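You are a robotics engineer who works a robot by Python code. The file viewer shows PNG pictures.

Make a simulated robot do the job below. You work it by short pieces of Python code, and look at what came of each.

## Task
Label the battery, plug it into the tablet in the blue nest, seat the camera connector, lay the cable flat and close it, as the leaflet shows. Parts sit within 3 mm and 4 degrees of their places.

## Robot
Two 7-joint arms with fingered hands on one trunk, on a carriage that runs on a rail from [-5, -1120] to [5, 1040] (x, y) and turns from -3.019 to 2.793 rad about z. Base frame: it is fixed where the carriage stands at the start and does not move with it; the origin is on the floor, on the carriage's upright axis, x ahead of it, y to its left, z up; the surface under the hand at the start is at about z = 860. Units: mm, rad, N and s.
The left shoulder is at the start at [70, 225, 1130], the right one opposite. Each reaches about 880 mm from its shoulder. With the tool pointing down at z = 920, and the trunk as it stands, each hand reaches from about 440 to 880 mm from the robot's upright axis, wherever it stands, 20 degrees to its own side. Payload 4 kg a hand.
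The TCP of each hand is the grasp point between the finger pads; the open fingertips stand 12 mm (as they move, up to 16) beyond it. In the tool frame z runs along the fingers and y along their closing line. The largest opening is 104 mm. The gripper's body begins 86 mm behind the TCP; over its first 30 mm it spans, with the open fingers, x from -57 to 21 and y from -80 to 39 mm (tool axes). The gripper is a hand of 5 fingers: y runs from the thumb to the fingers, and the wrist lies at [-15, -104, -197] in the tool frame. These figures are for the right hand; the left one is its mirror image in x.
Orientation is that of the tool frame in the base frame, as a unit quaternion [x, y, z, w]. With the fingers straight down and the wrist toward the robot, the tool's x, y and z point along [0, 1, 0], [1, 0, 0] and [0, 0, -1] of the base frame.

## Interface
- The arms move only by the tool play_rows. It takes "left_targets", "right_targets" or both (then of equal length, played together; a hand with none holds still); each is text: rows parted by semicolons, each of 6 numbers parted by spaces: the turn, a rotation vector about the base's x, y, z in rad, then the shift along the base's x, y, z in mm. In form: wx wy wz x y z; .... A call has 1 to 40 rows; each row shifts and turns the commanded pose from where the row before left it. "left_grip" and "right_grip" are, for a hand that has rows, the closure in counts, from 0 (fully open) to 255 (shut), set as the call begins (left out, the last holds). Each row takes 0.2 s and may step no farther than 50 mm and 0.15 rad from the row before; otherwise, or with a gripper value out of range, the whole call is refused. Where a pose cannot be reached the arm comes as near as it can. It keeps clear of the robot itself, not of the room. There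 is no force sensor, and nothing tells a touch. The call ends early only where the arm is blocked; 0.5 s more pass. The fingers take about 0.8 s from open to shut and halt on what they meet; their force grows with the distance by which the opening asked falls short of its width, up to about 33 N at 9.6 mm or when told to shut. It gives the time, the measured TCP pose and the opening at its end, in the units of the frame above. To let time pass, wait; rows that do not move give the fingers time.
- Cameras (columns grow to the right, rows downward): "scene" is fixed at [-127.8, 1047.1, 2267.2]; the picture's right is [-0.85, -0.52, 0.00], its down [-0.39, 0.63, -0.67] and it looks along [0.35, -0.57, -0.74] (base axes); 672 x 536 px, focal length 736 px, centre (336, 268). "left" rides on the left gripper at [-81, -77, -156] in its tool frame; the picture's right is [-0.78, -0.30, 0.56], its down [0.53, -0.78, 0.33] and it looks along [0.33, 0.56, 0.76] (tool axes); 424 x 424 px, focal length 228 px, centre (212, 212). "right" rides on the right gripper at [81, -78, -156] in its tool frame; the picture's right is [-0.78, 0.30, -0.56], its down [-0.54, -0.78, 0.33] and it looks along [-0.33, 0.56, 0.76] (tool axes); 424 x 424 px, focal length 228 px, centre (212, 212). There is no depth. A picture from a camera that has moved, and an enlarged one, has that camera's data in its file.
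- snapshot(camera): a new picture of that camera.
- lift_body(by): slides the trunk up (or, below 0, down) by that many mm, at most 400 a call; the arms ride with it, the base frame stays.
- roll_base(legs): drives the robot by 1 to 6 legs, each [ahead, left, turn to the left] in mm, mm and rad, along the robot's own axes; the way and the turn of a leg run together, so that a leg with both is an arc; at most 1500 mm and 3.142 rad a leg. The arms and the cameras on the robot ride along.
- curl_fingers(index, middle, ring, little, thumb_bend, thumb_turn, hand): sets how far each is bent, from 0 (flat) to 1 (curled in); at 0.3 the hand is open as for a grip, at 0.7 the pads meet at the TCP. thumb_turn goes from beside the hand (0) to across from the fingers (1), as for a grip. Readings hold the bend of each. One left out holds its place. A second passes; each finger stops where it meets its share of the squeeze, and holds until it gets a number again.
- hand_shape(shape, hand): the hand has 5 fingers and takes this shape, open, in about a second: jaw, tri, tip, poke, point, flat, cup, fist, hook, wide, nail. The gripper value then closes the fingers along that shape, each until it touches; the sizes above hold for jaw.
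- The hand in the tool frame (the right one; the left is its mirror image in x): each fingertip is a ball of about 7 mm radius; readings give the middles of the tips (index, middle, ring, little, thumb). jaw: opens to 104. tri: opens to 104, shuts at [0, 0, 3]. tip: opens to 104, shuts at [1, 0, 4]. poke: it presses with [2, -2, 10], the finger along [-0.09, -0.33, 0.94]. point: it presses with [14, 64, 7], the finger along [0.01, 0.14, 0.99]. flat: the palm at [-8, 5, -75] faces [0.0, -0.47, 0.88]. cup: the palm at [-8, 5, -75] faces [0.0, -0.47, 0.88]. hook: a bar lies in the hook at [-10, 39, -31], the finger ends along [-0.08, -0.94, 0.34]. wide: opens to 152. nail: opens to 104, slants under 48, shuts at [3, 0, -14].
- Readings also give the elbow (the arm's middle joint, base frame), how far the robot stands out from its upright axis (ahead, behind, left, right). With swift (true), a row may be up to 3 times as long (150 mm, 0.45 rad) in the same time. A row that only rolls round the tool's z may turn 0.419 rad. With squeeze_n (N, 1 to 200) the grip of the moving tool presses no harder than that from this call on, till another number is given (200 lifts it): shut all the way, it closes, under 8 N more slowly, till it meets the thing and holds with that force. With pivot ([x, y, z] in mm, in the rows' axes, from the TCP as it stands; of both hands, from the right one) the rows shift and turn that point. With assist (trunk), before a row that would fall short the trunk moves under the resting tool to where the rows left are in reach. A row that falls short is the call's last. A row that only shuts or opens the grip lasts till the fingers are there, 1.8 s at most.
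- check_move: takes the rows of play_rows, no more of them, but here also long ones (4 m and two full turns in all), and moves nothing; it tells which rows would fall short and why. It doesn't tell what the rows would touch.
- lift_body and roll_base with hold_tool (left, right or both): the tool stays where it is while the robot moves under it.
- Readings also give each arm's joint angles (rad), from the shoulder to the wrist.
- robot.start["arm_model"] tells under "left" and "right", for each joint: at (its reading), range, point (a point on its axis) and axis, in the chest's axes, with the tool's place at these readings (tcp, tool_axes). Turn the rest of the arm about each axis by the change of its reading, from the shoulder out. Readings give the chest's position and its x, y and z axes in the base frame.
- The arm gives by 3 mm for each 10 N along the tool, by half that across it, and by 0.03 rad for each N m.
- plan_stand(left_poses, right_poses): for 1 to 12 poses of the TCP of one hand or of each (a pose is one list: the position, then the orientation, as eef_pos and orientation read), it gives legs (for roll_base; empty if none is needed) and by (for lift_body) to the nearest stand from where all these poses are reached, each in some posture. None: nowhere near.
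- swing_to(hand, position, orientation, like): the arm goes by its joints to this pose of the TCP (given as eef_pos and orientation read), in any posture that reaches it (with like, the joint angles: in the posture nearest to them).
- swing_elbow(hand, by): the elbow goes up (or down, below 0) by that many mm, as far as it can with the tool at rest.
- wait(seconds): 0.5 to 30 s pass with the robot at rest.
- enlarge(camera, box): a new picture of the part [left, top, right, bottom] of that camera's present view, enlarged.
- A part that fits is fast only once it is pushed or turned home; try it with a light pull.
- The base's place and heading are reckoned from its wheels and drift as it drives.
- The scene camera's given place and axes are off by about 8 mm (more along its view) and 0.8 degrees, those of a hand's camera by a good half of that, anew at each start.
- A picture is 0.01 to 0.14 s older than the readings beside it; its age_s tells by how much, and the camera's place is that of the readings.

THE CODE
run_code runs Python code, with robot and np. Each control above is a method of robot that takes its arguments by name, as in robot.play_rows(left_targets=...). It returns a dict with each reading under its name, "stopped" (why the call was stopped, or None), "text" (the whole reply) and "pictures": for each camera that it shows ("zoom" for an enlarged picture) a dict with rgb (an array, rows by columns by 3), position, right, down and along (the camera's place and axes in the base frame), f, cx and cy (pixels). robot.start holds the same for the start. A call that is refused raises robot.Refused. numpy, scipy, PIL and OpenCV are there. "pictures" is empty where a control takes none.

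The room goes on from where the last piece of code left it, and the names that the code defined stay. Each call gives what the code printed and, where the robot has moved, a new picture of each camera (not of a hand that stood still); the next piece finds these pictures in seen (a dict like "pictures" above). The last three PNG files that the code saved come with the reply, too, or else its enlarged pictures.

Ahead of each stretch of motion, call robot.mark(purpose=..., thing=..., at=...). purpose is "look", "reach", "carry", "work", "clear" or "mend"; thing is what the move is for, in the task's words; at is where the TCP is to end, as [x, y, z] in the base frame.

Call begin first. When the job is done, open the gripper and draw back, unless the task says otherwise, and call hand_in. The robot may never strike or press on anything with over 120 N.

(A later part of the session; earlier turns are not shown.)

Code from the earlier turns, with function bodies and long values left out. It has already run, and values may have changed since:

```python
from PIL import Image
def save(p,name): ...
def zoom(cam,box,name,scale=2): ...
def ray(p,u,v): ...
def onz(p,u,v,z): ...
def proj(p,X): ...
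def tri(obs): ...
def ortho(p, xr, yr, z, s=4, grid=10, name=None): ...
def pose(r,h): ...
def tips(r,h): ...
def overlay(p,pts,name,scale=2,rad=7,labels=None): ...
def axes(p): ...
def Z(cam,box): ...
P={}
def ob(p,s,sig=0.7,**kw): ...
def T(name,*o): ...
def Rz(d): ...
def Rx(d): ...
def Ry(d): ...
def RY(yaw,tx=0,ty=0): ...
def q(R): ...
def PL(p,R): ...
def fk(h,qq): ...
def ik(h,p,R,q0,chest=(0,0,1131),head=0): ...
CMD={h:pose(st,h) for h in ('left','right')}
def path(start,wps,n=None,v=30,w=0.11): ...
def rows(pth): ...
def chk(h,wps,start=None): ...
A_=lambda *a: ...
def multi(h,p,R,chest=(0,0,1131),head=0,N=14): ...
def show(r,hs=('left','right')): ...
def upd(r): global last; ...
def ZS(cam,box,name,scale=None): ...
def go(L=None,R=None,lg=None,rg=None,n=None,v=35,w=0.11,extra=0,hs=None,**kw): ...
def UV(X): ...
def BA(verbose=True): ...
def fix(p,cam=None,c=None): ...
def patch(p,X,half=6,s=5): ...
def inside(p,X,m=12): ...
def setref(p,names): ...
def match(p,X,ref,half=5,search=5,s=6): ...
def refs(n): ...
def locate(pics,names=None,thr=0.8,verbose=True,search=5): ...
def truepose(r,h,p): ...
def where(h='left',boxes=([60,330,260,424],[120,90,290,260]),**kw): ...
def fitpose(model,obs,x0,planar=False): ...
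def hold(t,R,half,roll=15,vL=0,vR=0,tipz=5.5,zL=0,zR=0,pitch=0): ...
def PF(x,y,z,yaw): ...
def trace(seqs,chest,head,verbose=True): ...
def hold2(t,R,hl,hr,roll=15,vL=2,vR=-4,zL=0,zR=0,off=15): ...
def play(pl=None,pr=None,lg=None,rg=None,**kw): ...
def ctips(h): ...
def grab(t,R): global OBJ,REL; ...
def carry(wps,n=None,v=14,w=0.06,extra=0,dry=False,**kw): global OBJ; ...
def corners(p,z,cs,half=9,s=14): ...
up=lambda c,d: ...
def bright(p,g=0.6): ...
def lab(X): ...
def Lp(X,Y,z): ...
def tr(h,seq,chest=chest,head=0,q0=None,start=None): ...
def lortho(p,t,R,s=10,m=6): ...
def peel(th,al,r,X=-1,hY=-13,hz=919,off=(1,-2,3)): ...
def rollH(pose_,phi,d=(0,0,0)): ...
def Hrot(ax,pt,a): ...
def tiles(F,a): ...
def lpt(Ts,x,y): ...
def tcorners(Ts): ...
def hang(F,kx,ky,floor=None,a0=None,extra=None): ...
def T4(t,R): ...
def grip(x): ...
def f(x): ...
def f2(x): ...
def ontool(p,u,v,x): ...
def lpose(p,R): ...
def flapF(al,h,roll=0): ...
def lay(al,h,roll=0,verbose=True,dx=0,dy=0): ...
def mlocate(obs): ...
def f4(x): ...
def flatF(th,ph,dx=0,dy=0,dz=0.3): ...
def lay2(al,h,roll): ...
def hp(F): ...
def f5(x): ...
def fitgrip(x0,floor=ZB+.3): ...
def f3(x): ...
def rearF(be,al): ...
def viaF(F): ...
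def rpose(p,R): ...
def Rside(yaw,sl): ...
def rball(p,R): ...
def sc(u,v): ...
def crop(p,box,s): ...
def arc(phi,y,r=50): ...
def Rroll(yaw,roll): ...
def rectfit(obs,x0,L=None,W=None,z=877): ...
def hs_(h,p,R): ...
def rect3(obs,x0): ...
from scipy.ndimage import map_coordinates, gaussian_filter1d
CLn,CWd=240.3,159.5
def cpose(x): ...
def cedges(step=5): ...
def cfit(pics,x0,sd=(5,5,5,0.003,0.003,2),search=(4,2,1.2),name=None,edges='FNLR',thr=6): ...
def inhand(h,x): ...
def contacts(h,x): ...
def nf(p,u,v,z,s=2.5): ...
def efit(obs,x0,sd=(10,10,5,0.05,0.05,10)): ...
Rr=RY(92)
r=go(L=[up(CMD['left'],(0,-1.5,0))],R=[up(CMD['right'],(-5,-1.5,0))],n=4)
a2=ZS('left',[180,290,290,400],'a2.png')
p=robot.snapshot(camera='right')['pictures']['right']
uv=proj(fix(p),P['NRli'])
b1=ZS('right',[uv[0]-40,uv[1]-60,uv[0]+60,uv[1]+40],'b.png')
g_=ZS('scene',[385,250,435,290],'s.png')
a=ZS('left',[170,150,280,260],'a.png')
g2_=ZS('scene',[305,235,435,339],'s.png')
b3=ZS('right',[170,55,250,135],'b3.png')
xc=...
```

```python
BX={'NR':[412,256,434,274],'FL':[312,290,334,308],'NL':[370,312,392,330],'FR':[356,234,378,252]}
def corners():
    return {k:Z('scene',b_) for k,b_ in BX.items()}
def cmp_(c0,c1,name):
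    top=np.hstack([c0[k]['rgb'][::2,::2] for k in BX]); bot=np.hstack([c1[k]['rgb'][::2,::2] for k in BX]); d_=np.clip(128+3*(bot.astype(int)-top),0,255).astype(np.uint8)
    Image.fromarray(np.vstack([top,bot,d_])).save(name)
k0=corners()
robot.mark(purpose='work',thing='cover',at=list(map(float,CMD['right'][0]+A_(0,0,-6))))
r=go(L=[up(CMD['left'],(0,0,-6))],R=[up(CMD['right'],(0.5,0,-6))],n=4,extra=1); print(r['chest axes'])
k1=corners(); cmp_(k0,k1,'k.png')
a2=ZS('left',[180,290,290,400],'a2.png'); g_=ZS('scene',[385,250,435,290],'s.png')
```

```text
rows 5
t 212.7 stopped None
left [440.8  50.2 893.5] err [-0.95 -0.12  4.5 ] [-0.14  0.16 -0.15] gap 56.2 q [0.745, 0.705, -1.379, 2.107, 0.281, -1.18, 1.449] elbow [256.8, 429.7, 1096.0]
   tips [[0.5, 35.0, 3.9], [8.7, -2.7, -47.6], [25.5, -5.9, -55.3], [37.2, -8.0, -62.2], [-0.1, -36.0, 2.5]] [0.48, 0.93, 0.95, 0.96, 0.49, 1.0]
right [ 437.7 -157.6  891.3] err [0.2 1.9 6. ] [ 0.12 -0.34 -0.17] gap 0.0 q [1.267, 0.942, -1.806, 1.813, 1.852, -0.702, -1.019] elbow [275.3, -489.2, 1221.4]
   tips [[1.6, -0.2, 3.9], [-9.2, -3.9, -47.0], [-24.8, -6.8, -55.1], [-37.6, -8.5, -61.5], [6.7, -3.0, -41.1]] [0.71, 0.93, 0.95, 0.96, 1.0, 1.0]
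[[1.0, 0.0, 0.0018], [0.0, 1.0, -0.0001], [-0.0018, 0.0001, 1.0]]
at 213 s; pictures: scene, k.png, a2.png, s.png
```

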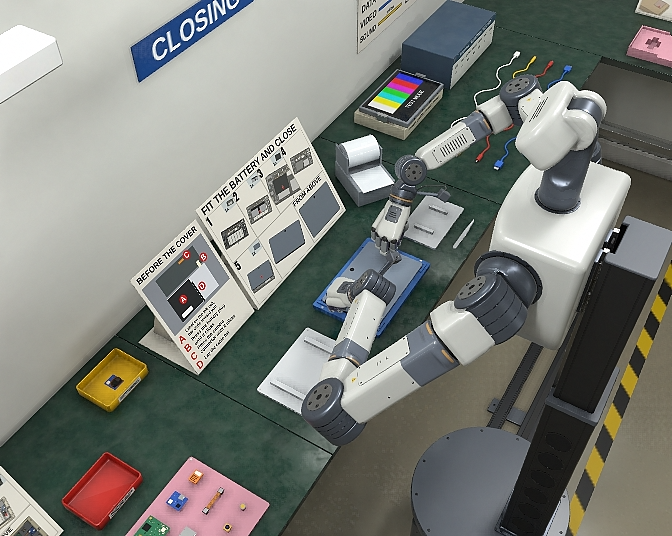

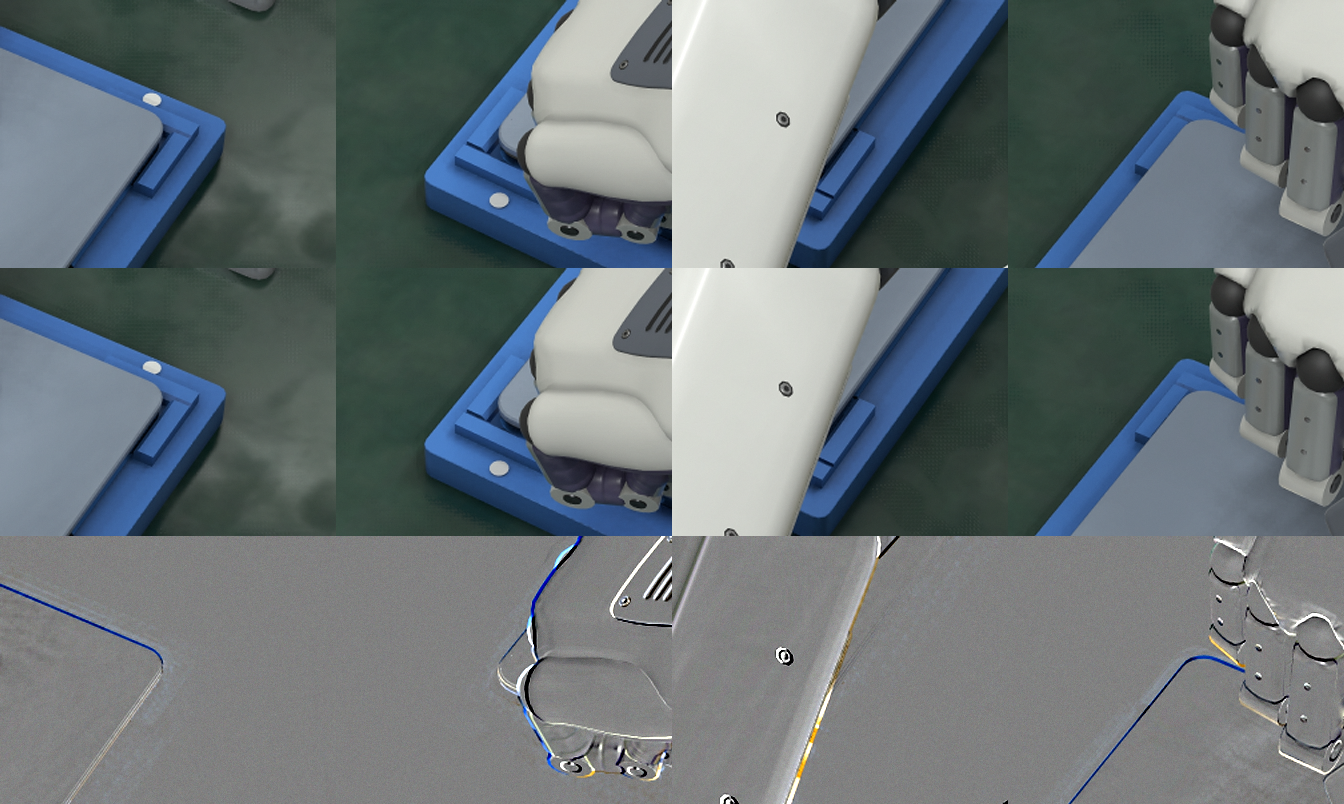

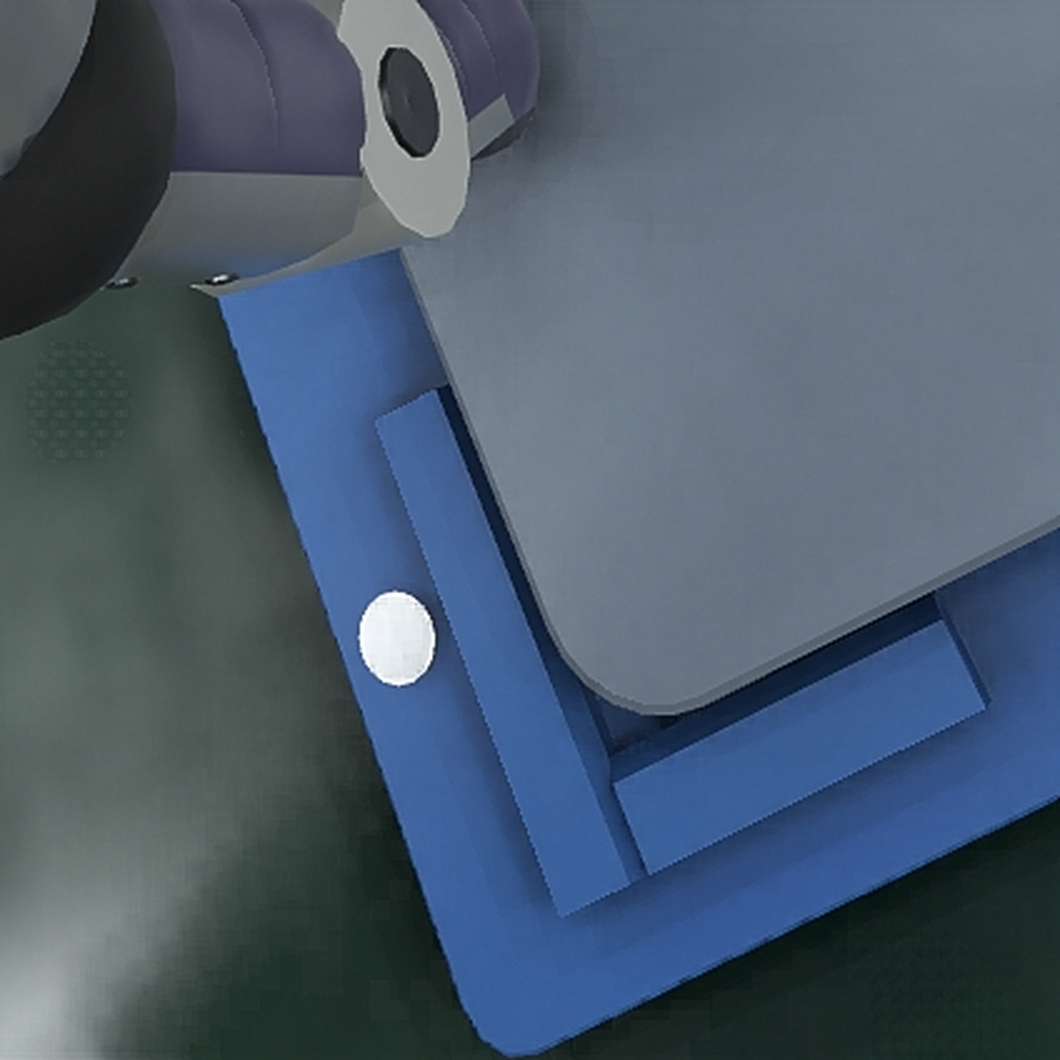

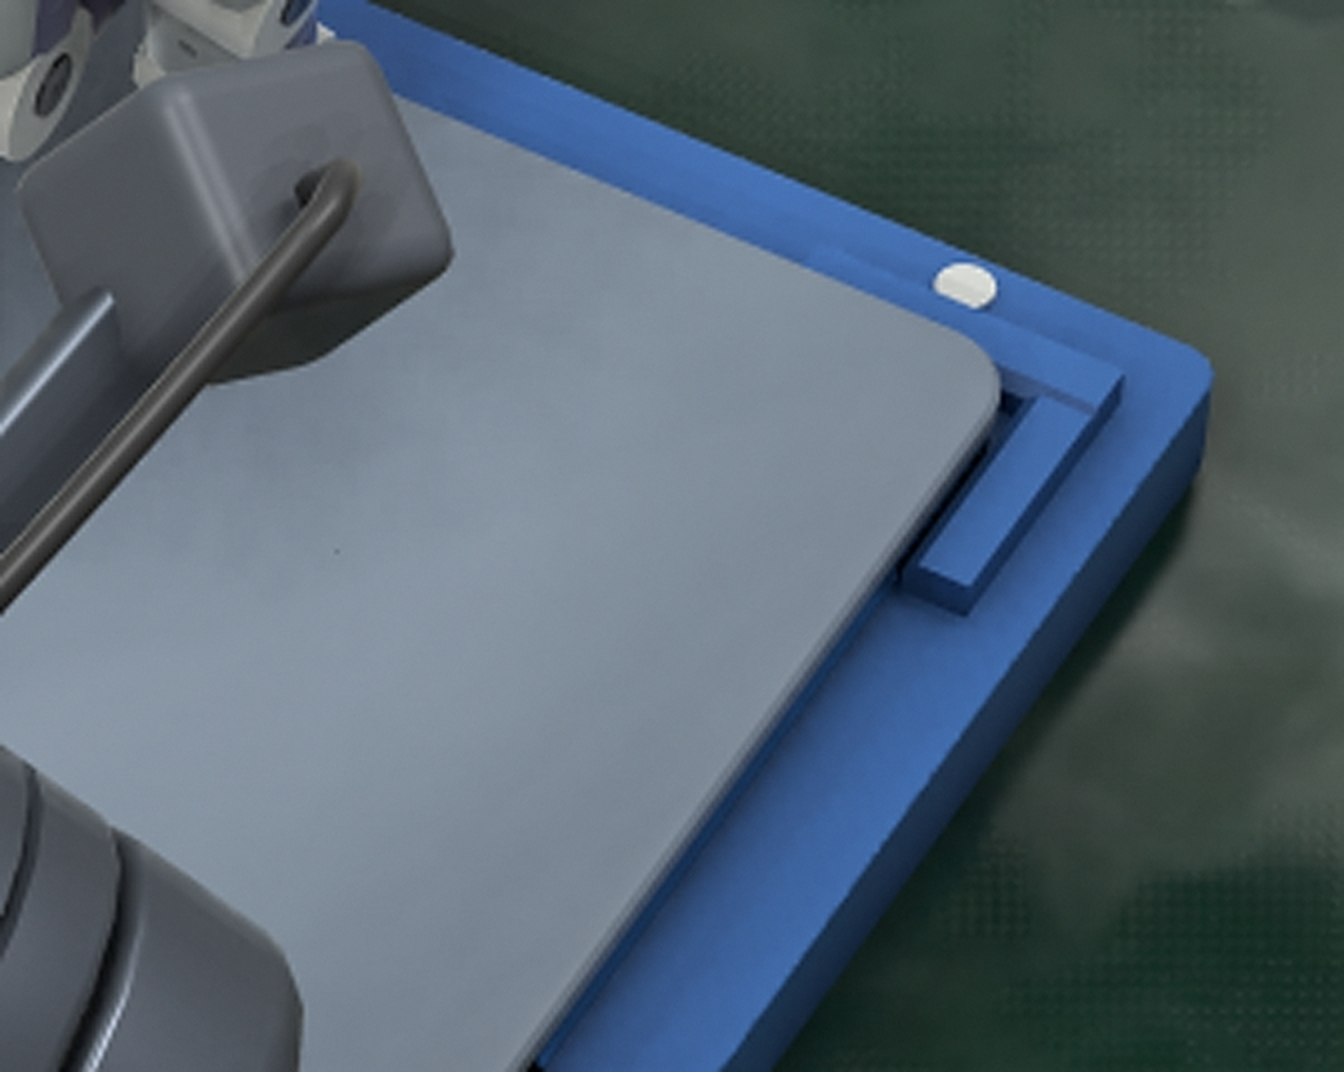

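```python
def edgez(p,e,s0,s1,x=xc,zl=-1,pol=None):
    """height of a cover edge in a scene picture, taking its plan position as given"""
    t,R=cpose(A_(x[0],x[1],x[2],0,0,x[5])); fp=fix(p); im=p['rgb'].astype(float); g=im[...,0]; out=[]
    zs=np.arange(-6,6,0.05); prof=np.zeros(len(zs))
    for s in np.linspace(s0,s1,15):
        X={'F':A_(CWd/2,s,zl),'N':A_(-CWd/2,s,zl),'L':A_(s,CLn/2,zl),'R':A_(s,-CLn/2,zl)}[e]
        uv=np.array([proj(fp,t+R@X+A_(0,0,z)) for z in zs]); prof+=map_coordinates(g,(uv-0.5).T[::-1],order=1,mode='nearest')
    d=np.abs(gaussian_filter1d(prof,4,order=1)); d[:10]=0; d[-10:]=0; i=int(np.argmax(d)); w=d[max(0,i-10):i+11]**3
    return round(float((zs[max(0,i-10):i+11]*w).sum()/w.sum()),2)
def report(k): print({'NR(R)':edgez(k['NR'],'R',-68,-45),'NR(N)':edgez(k['NR'],'N',-90,-75,zl=-3.2),'FR(F)':edgez(k['FR'],'F',-90,-75),'FL(F)':edgez(k['FL'],'F',100,110),'NL(N)':edgez(k['NL'],'N',65,90,zl=-3.2)})
report(k0); report(k1)
b1=ZS('right',[70,190,170,290],'b.png')
ims=[np.array(Image.fromarray(k[n]['rgb']).crop(bx).resize((660,520),Image.LANCZOS)) for k in (k0,k1) for n,bx in (('FL',(250,200,415,330)),('NL',(270,200,435,330)))]
Image.fromarray(np.vstack([np.hstack(ims[:2]),np.hstack(ims[2:])])).save('k.png')
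```

```text
{'NR(R)': -0.5, 'NR(N)': 1.41, 'FR(F)': 2.55, 'FL(F)': 1.7, 'NL(N)': 0.8}
{'NR(R)': -1.53, 'NR(N)': 0.91, 'FR(F)': 1.38, 'FL(F)': 1.15, 'NL(N)': 0.9}
at 213 s; pictures: b.png, k.png
```

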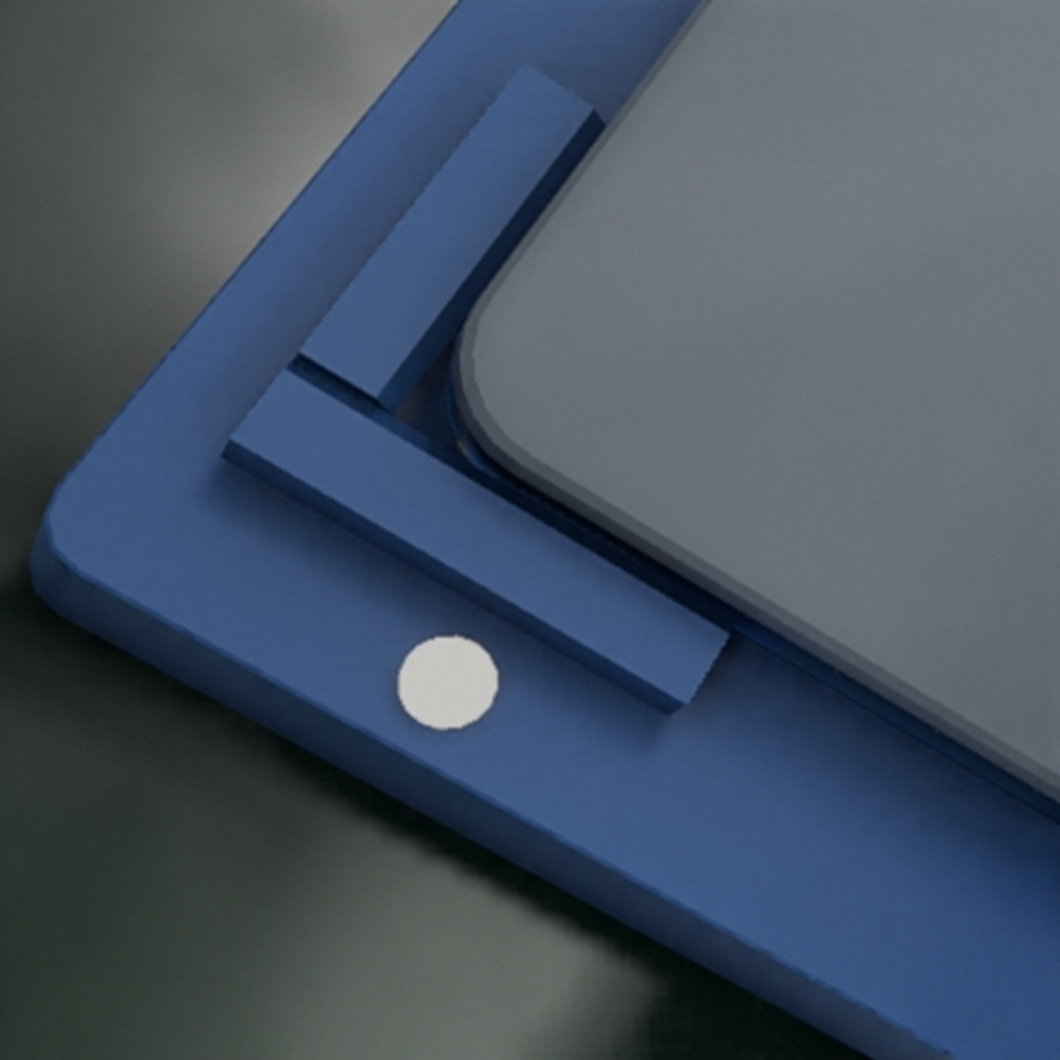

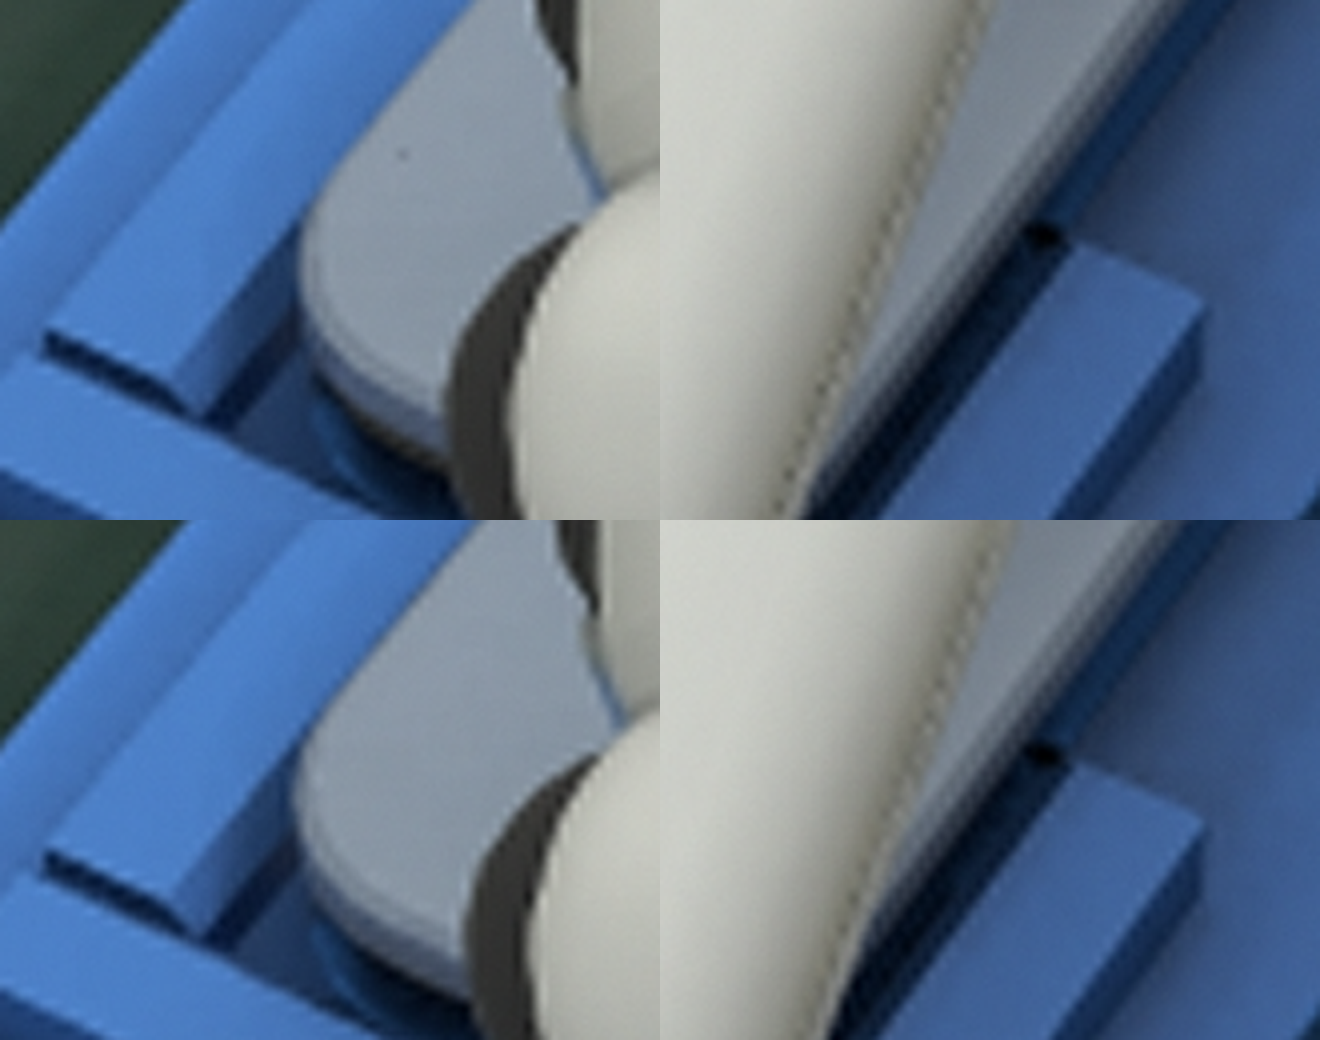

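```python
r=go(L=[up(CMD['left'],(0,0,-3.5))],R=[up(CMD['right'],(0,0,-3))],n=3,extra=1); print(r['chest axes'])
k2=corners(); report(k1); report(k2); cmp_(k1,k2,'k.png')
```

```text
rows 4
t 214.0 stopped None
left [441.   50.3 893.8] err [-0.75 -0.02  8.3 ] [-0.3   0.33 -0.17] gap 57.8 q [0.747, 0.703, -1.375, 2.101, 0.29, -1.178, 1.443] elbow [259.2, 431.6, 1094.0]
   tips [[0.5, 35.0, 3.9], [8.7, -2.7, -47.6], [25.5, -5.9, -55.3], [37.2, -8.0, -62.2], [-0.1, -36.0, 2.5]] [0.48, 0.93, 0.95, 0.96, 0.47, 1.0]
right [ 437.5 -158.   889.8] err [0.  1.5 7.5] [ 0.24 -0.34 -0.17] gap 0.0 q [1.262, 0.941, -1.803, 1.806, 1.857, -0.702, -1.026] elbow [272.8, -488.5, 1221.8]
   tips [[2.6, -1.4, 2.3], [-9.2, -3.9, -47.0], [-24.8, -6.8, -55.1], [-37.6, -8.5, -61.5], [6.7, -3.0, -41.1]] [0.71, 0.93, 0.95, 0.96, 1.0, 1.0]
[[1.0, 0.0, 0.0031], [0.0, 1.0, -0.0004], [-0.0031, 0.0004, 1.0]]
{'NR(R)': -1.53, 'NR(N)': 0.91, 'FR(F)': 1.38, 'FL(F)': 1.15, 'NL(N)': 0.9}
{'NR(R)': -1.52, 'NR(N)': 0.91, 'FR(F)': 1.4, 'FL(F)': 1.09, 'NL(N)': 0.81}
at 214 s; pictures: scene, k.png
```

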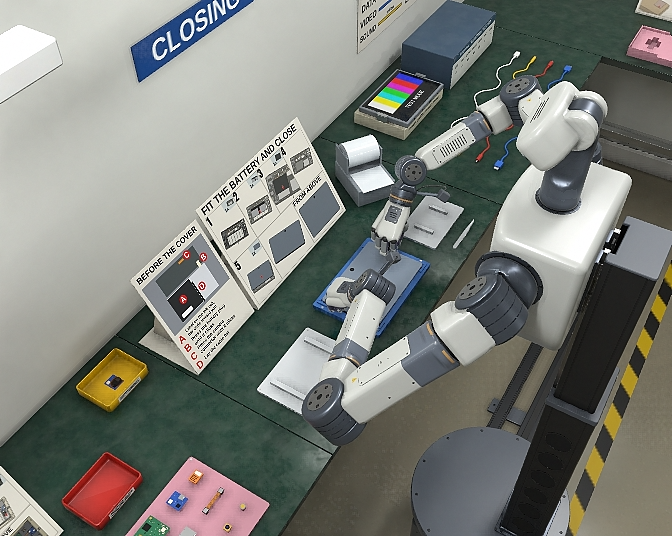

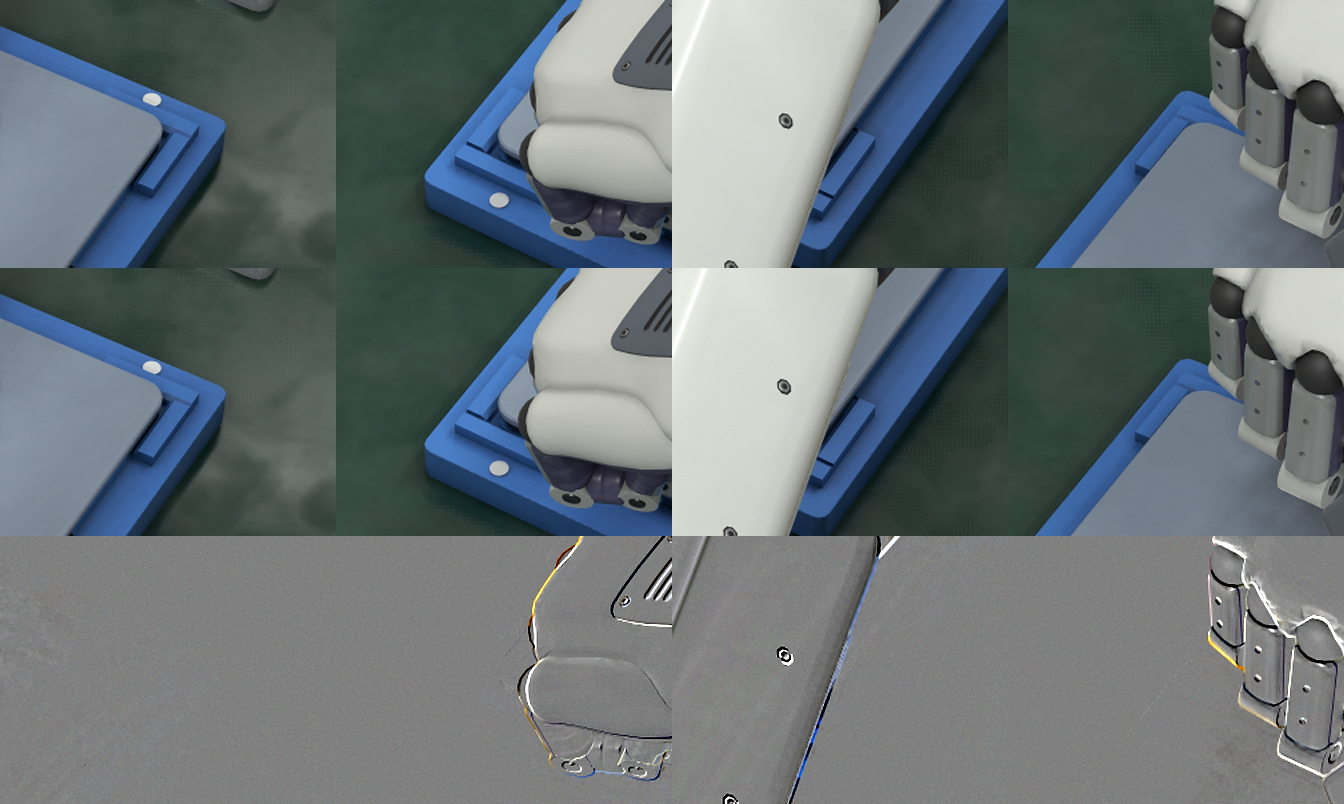

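```python
robot.mark(purpose='clear', thing='cover', at=[441.8,50.3,925.0])
r=go(L=[up(CMD['left'],(0,0,40))],R=[up(CMD['right'],(0,0,40))],n=4)
k3=corners(); report(k2); report(k3)
cmp_(k2,k3,'k.png')
ZS('scene',[305,235,435,339],'ov.png')
```

```text
rows 4
t 215.3 stopped None
left [441.3  50.1 922.4] err [-0.45 -0.22 -3.1 ] [-0.06  0.09  0.02] gap 58.9 q [0.778, 0.712, -1.342, 2.173, 0.333, -1.257, 1.436] elbow [263.3, 430.9, 1101.2]
   tips [[0.5, 35.0, 3.9], [8.7, -2.7, -47.6], [25.5, -5.9, -55.3], [37.2, -8.0, -62.2], [-0.6, -36.7, 3.6]] [0.48, 0.93, 0.95, 0.96, 0.46, 1.0]
right [ 437.  -158.7  921.9] err [-0.5  0.8 -0.4] [-0.11 -0.12 -0.17] gap 0.0 q [1.337, 0.976, -1.806, 1.874, 1.861, -0.745, -0.969] elbow [271.7, -500.3, 1236.3]
   tips [[3.4, 1.2, 3.3], [-9.2, -3.9, -47.0], [-24.8, -6.8, -55.1], [-37.6, -8.5, -61.5], [6.7, -3.0, -41.1]] [0.71, 0.93, 0.95, 0.96, 1.0, 1.0]
{'NR(R)': -1.52, 'NR(N)': 0.91, 'FR(F)': 1.4, 'FL(F)': 1.09, 'NL(N)': 0.81}
{'NR(R)': -1.5, 'NR(N)': 0.95, 'FR(F)': 1.39, 'FL(F)': 1.12, 'NL(N)': 0.97}
at 215 s; pictures: scene, right, left, k.png, ov.png
```

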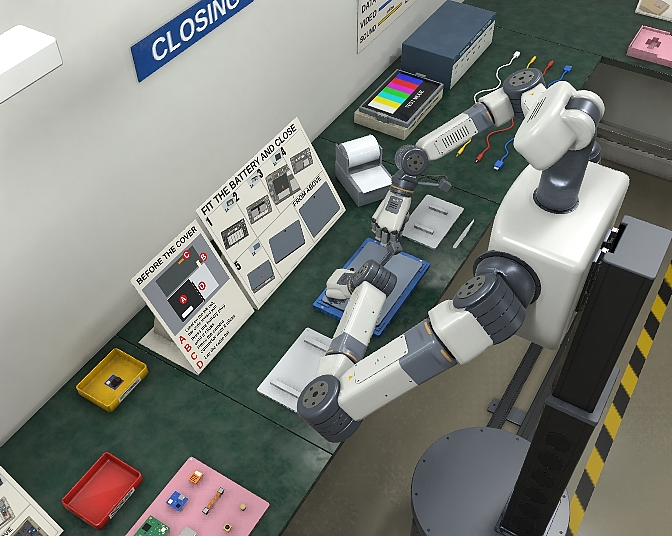

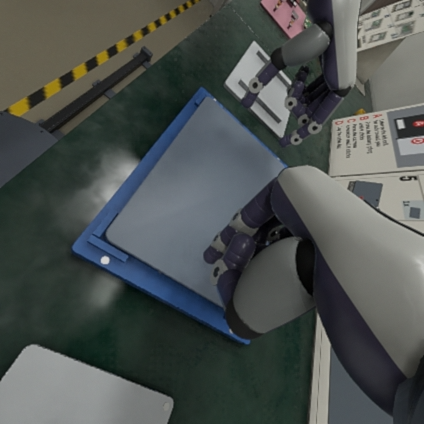

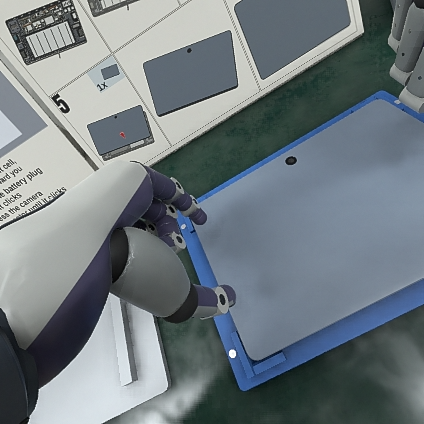

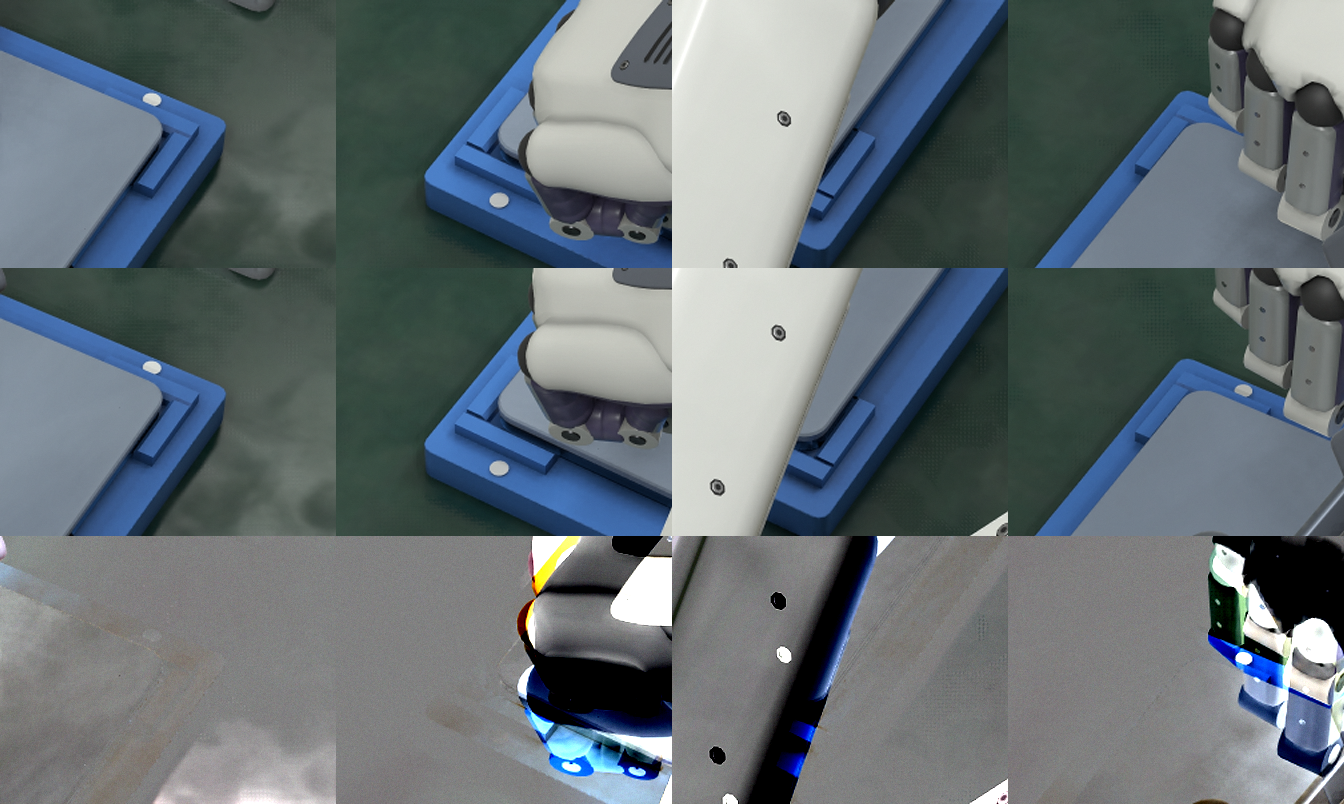

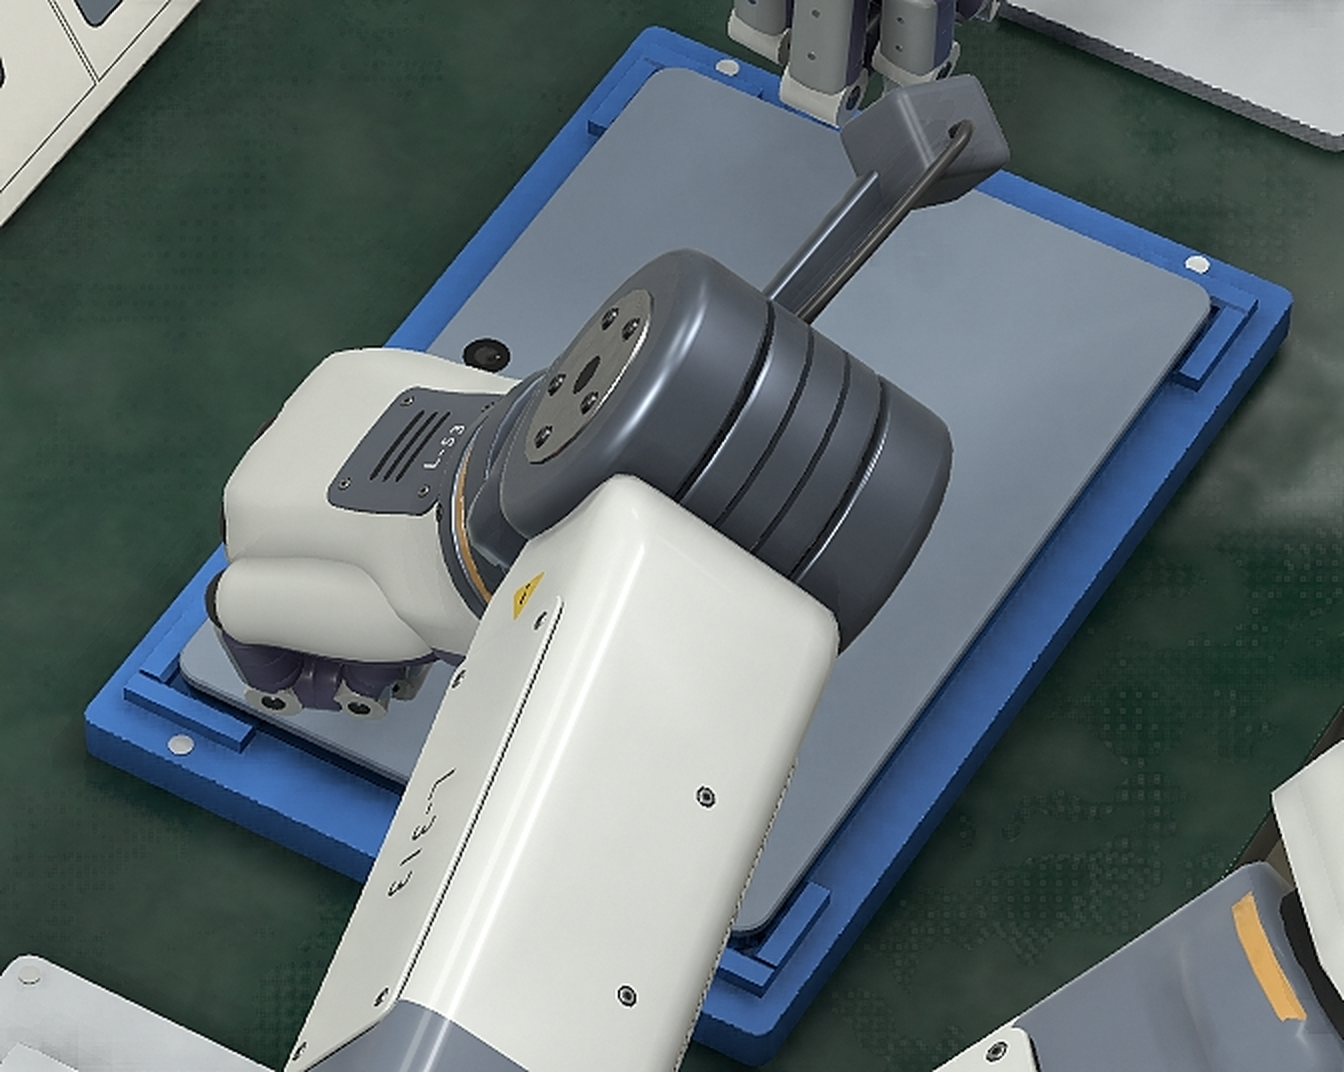

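```python
ZS('scene',[190,110,350,310],'a.png')
ZS('scene',[125,215,245,375],'b.png')
ZS('left',[0,0,400,200],'c.png')
```

```text
at 215 s; pictures: a.png, b.png, c.png
```

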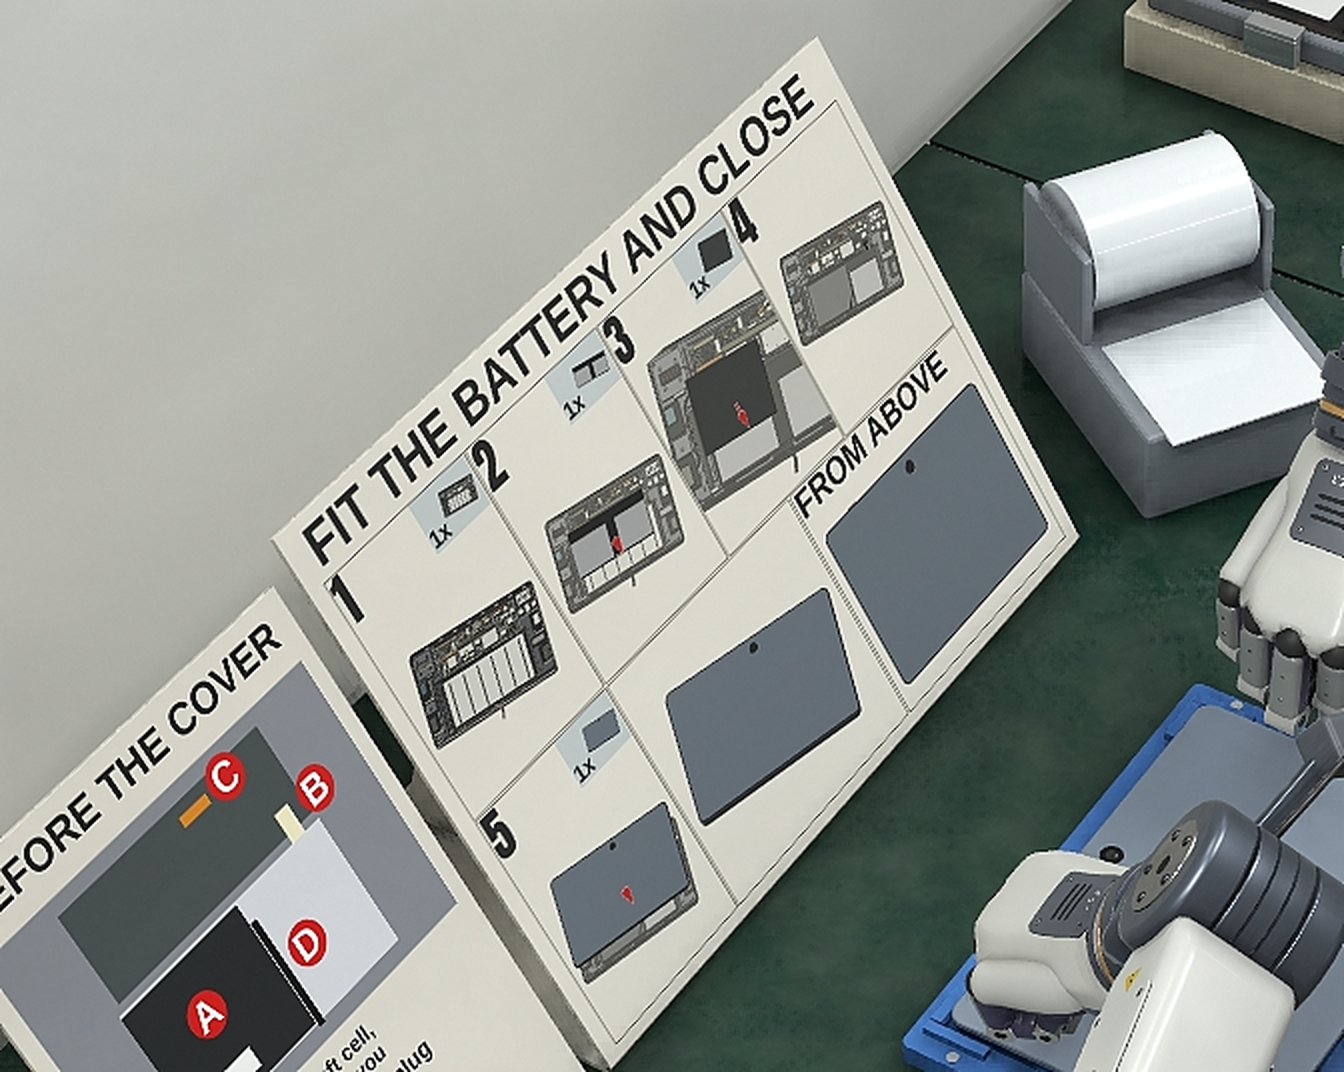

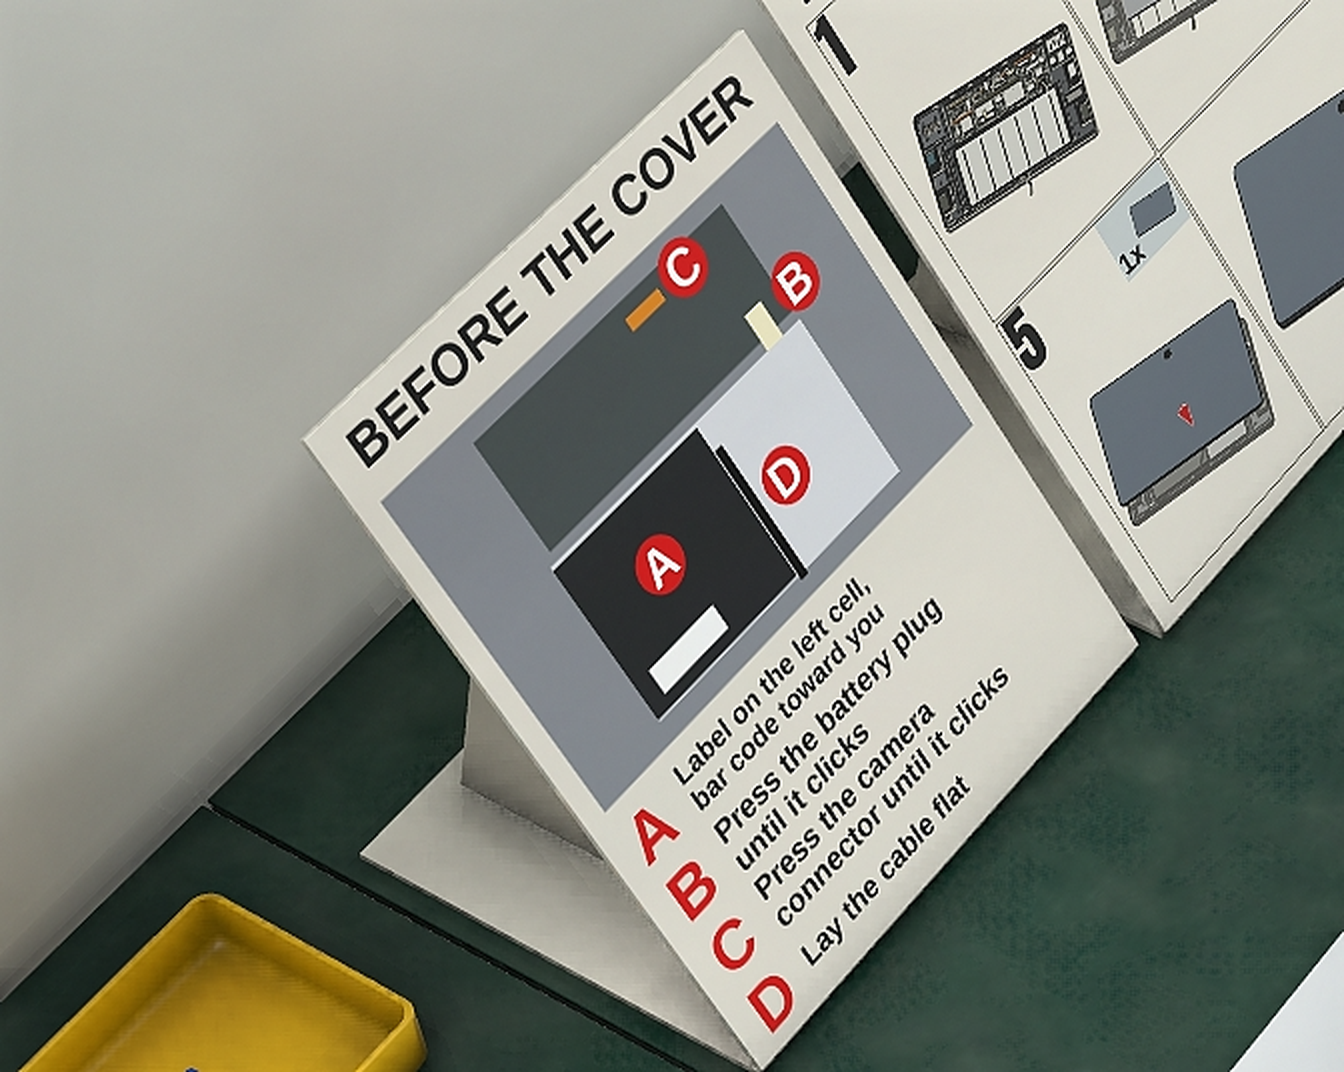

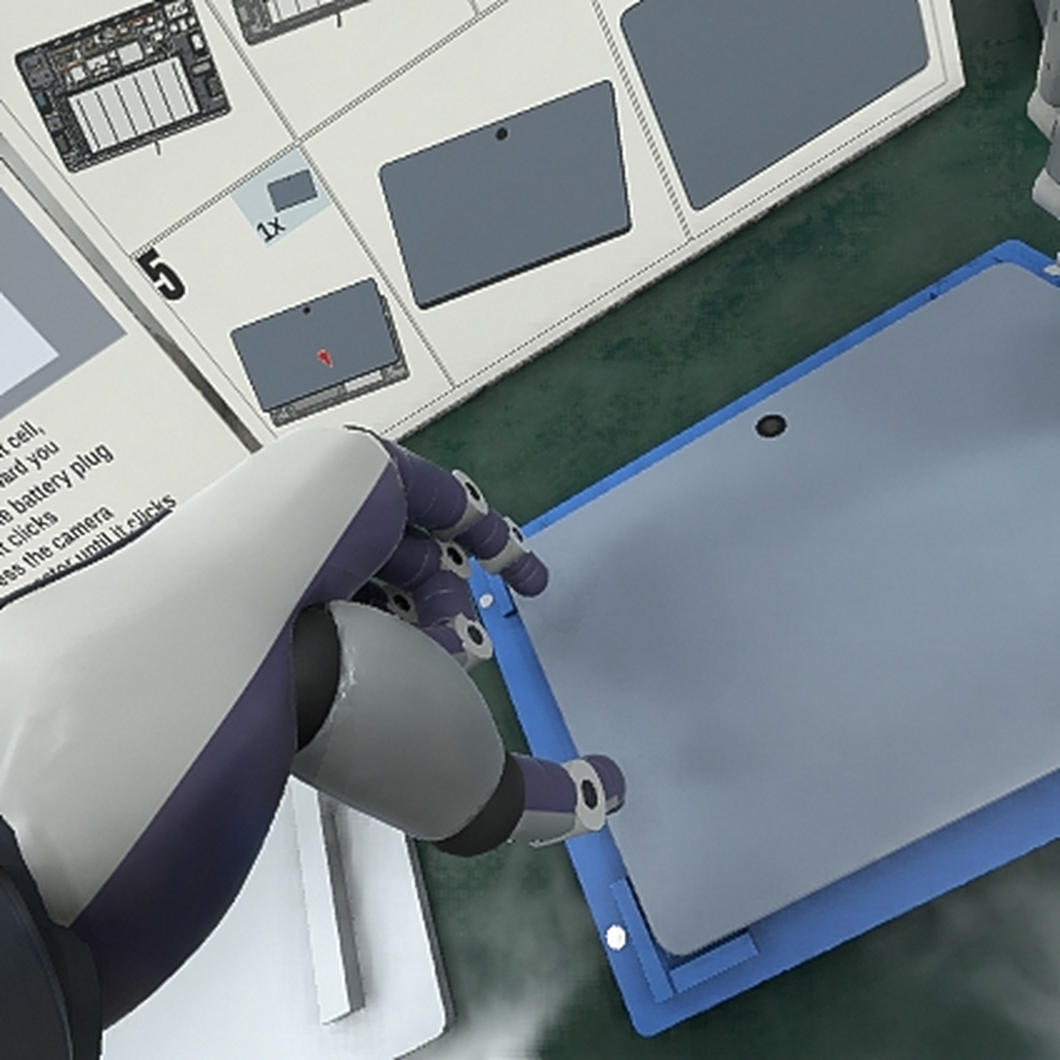

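```python
ZS('right',[85,215,165,295],'a.png')
ZS('left',[235,315,315,395],'b.png')
ZS('scene',[315,292,351,320],'c.png')
```

```text
at 215 s; pictures: a.png, b.png, c.png
```

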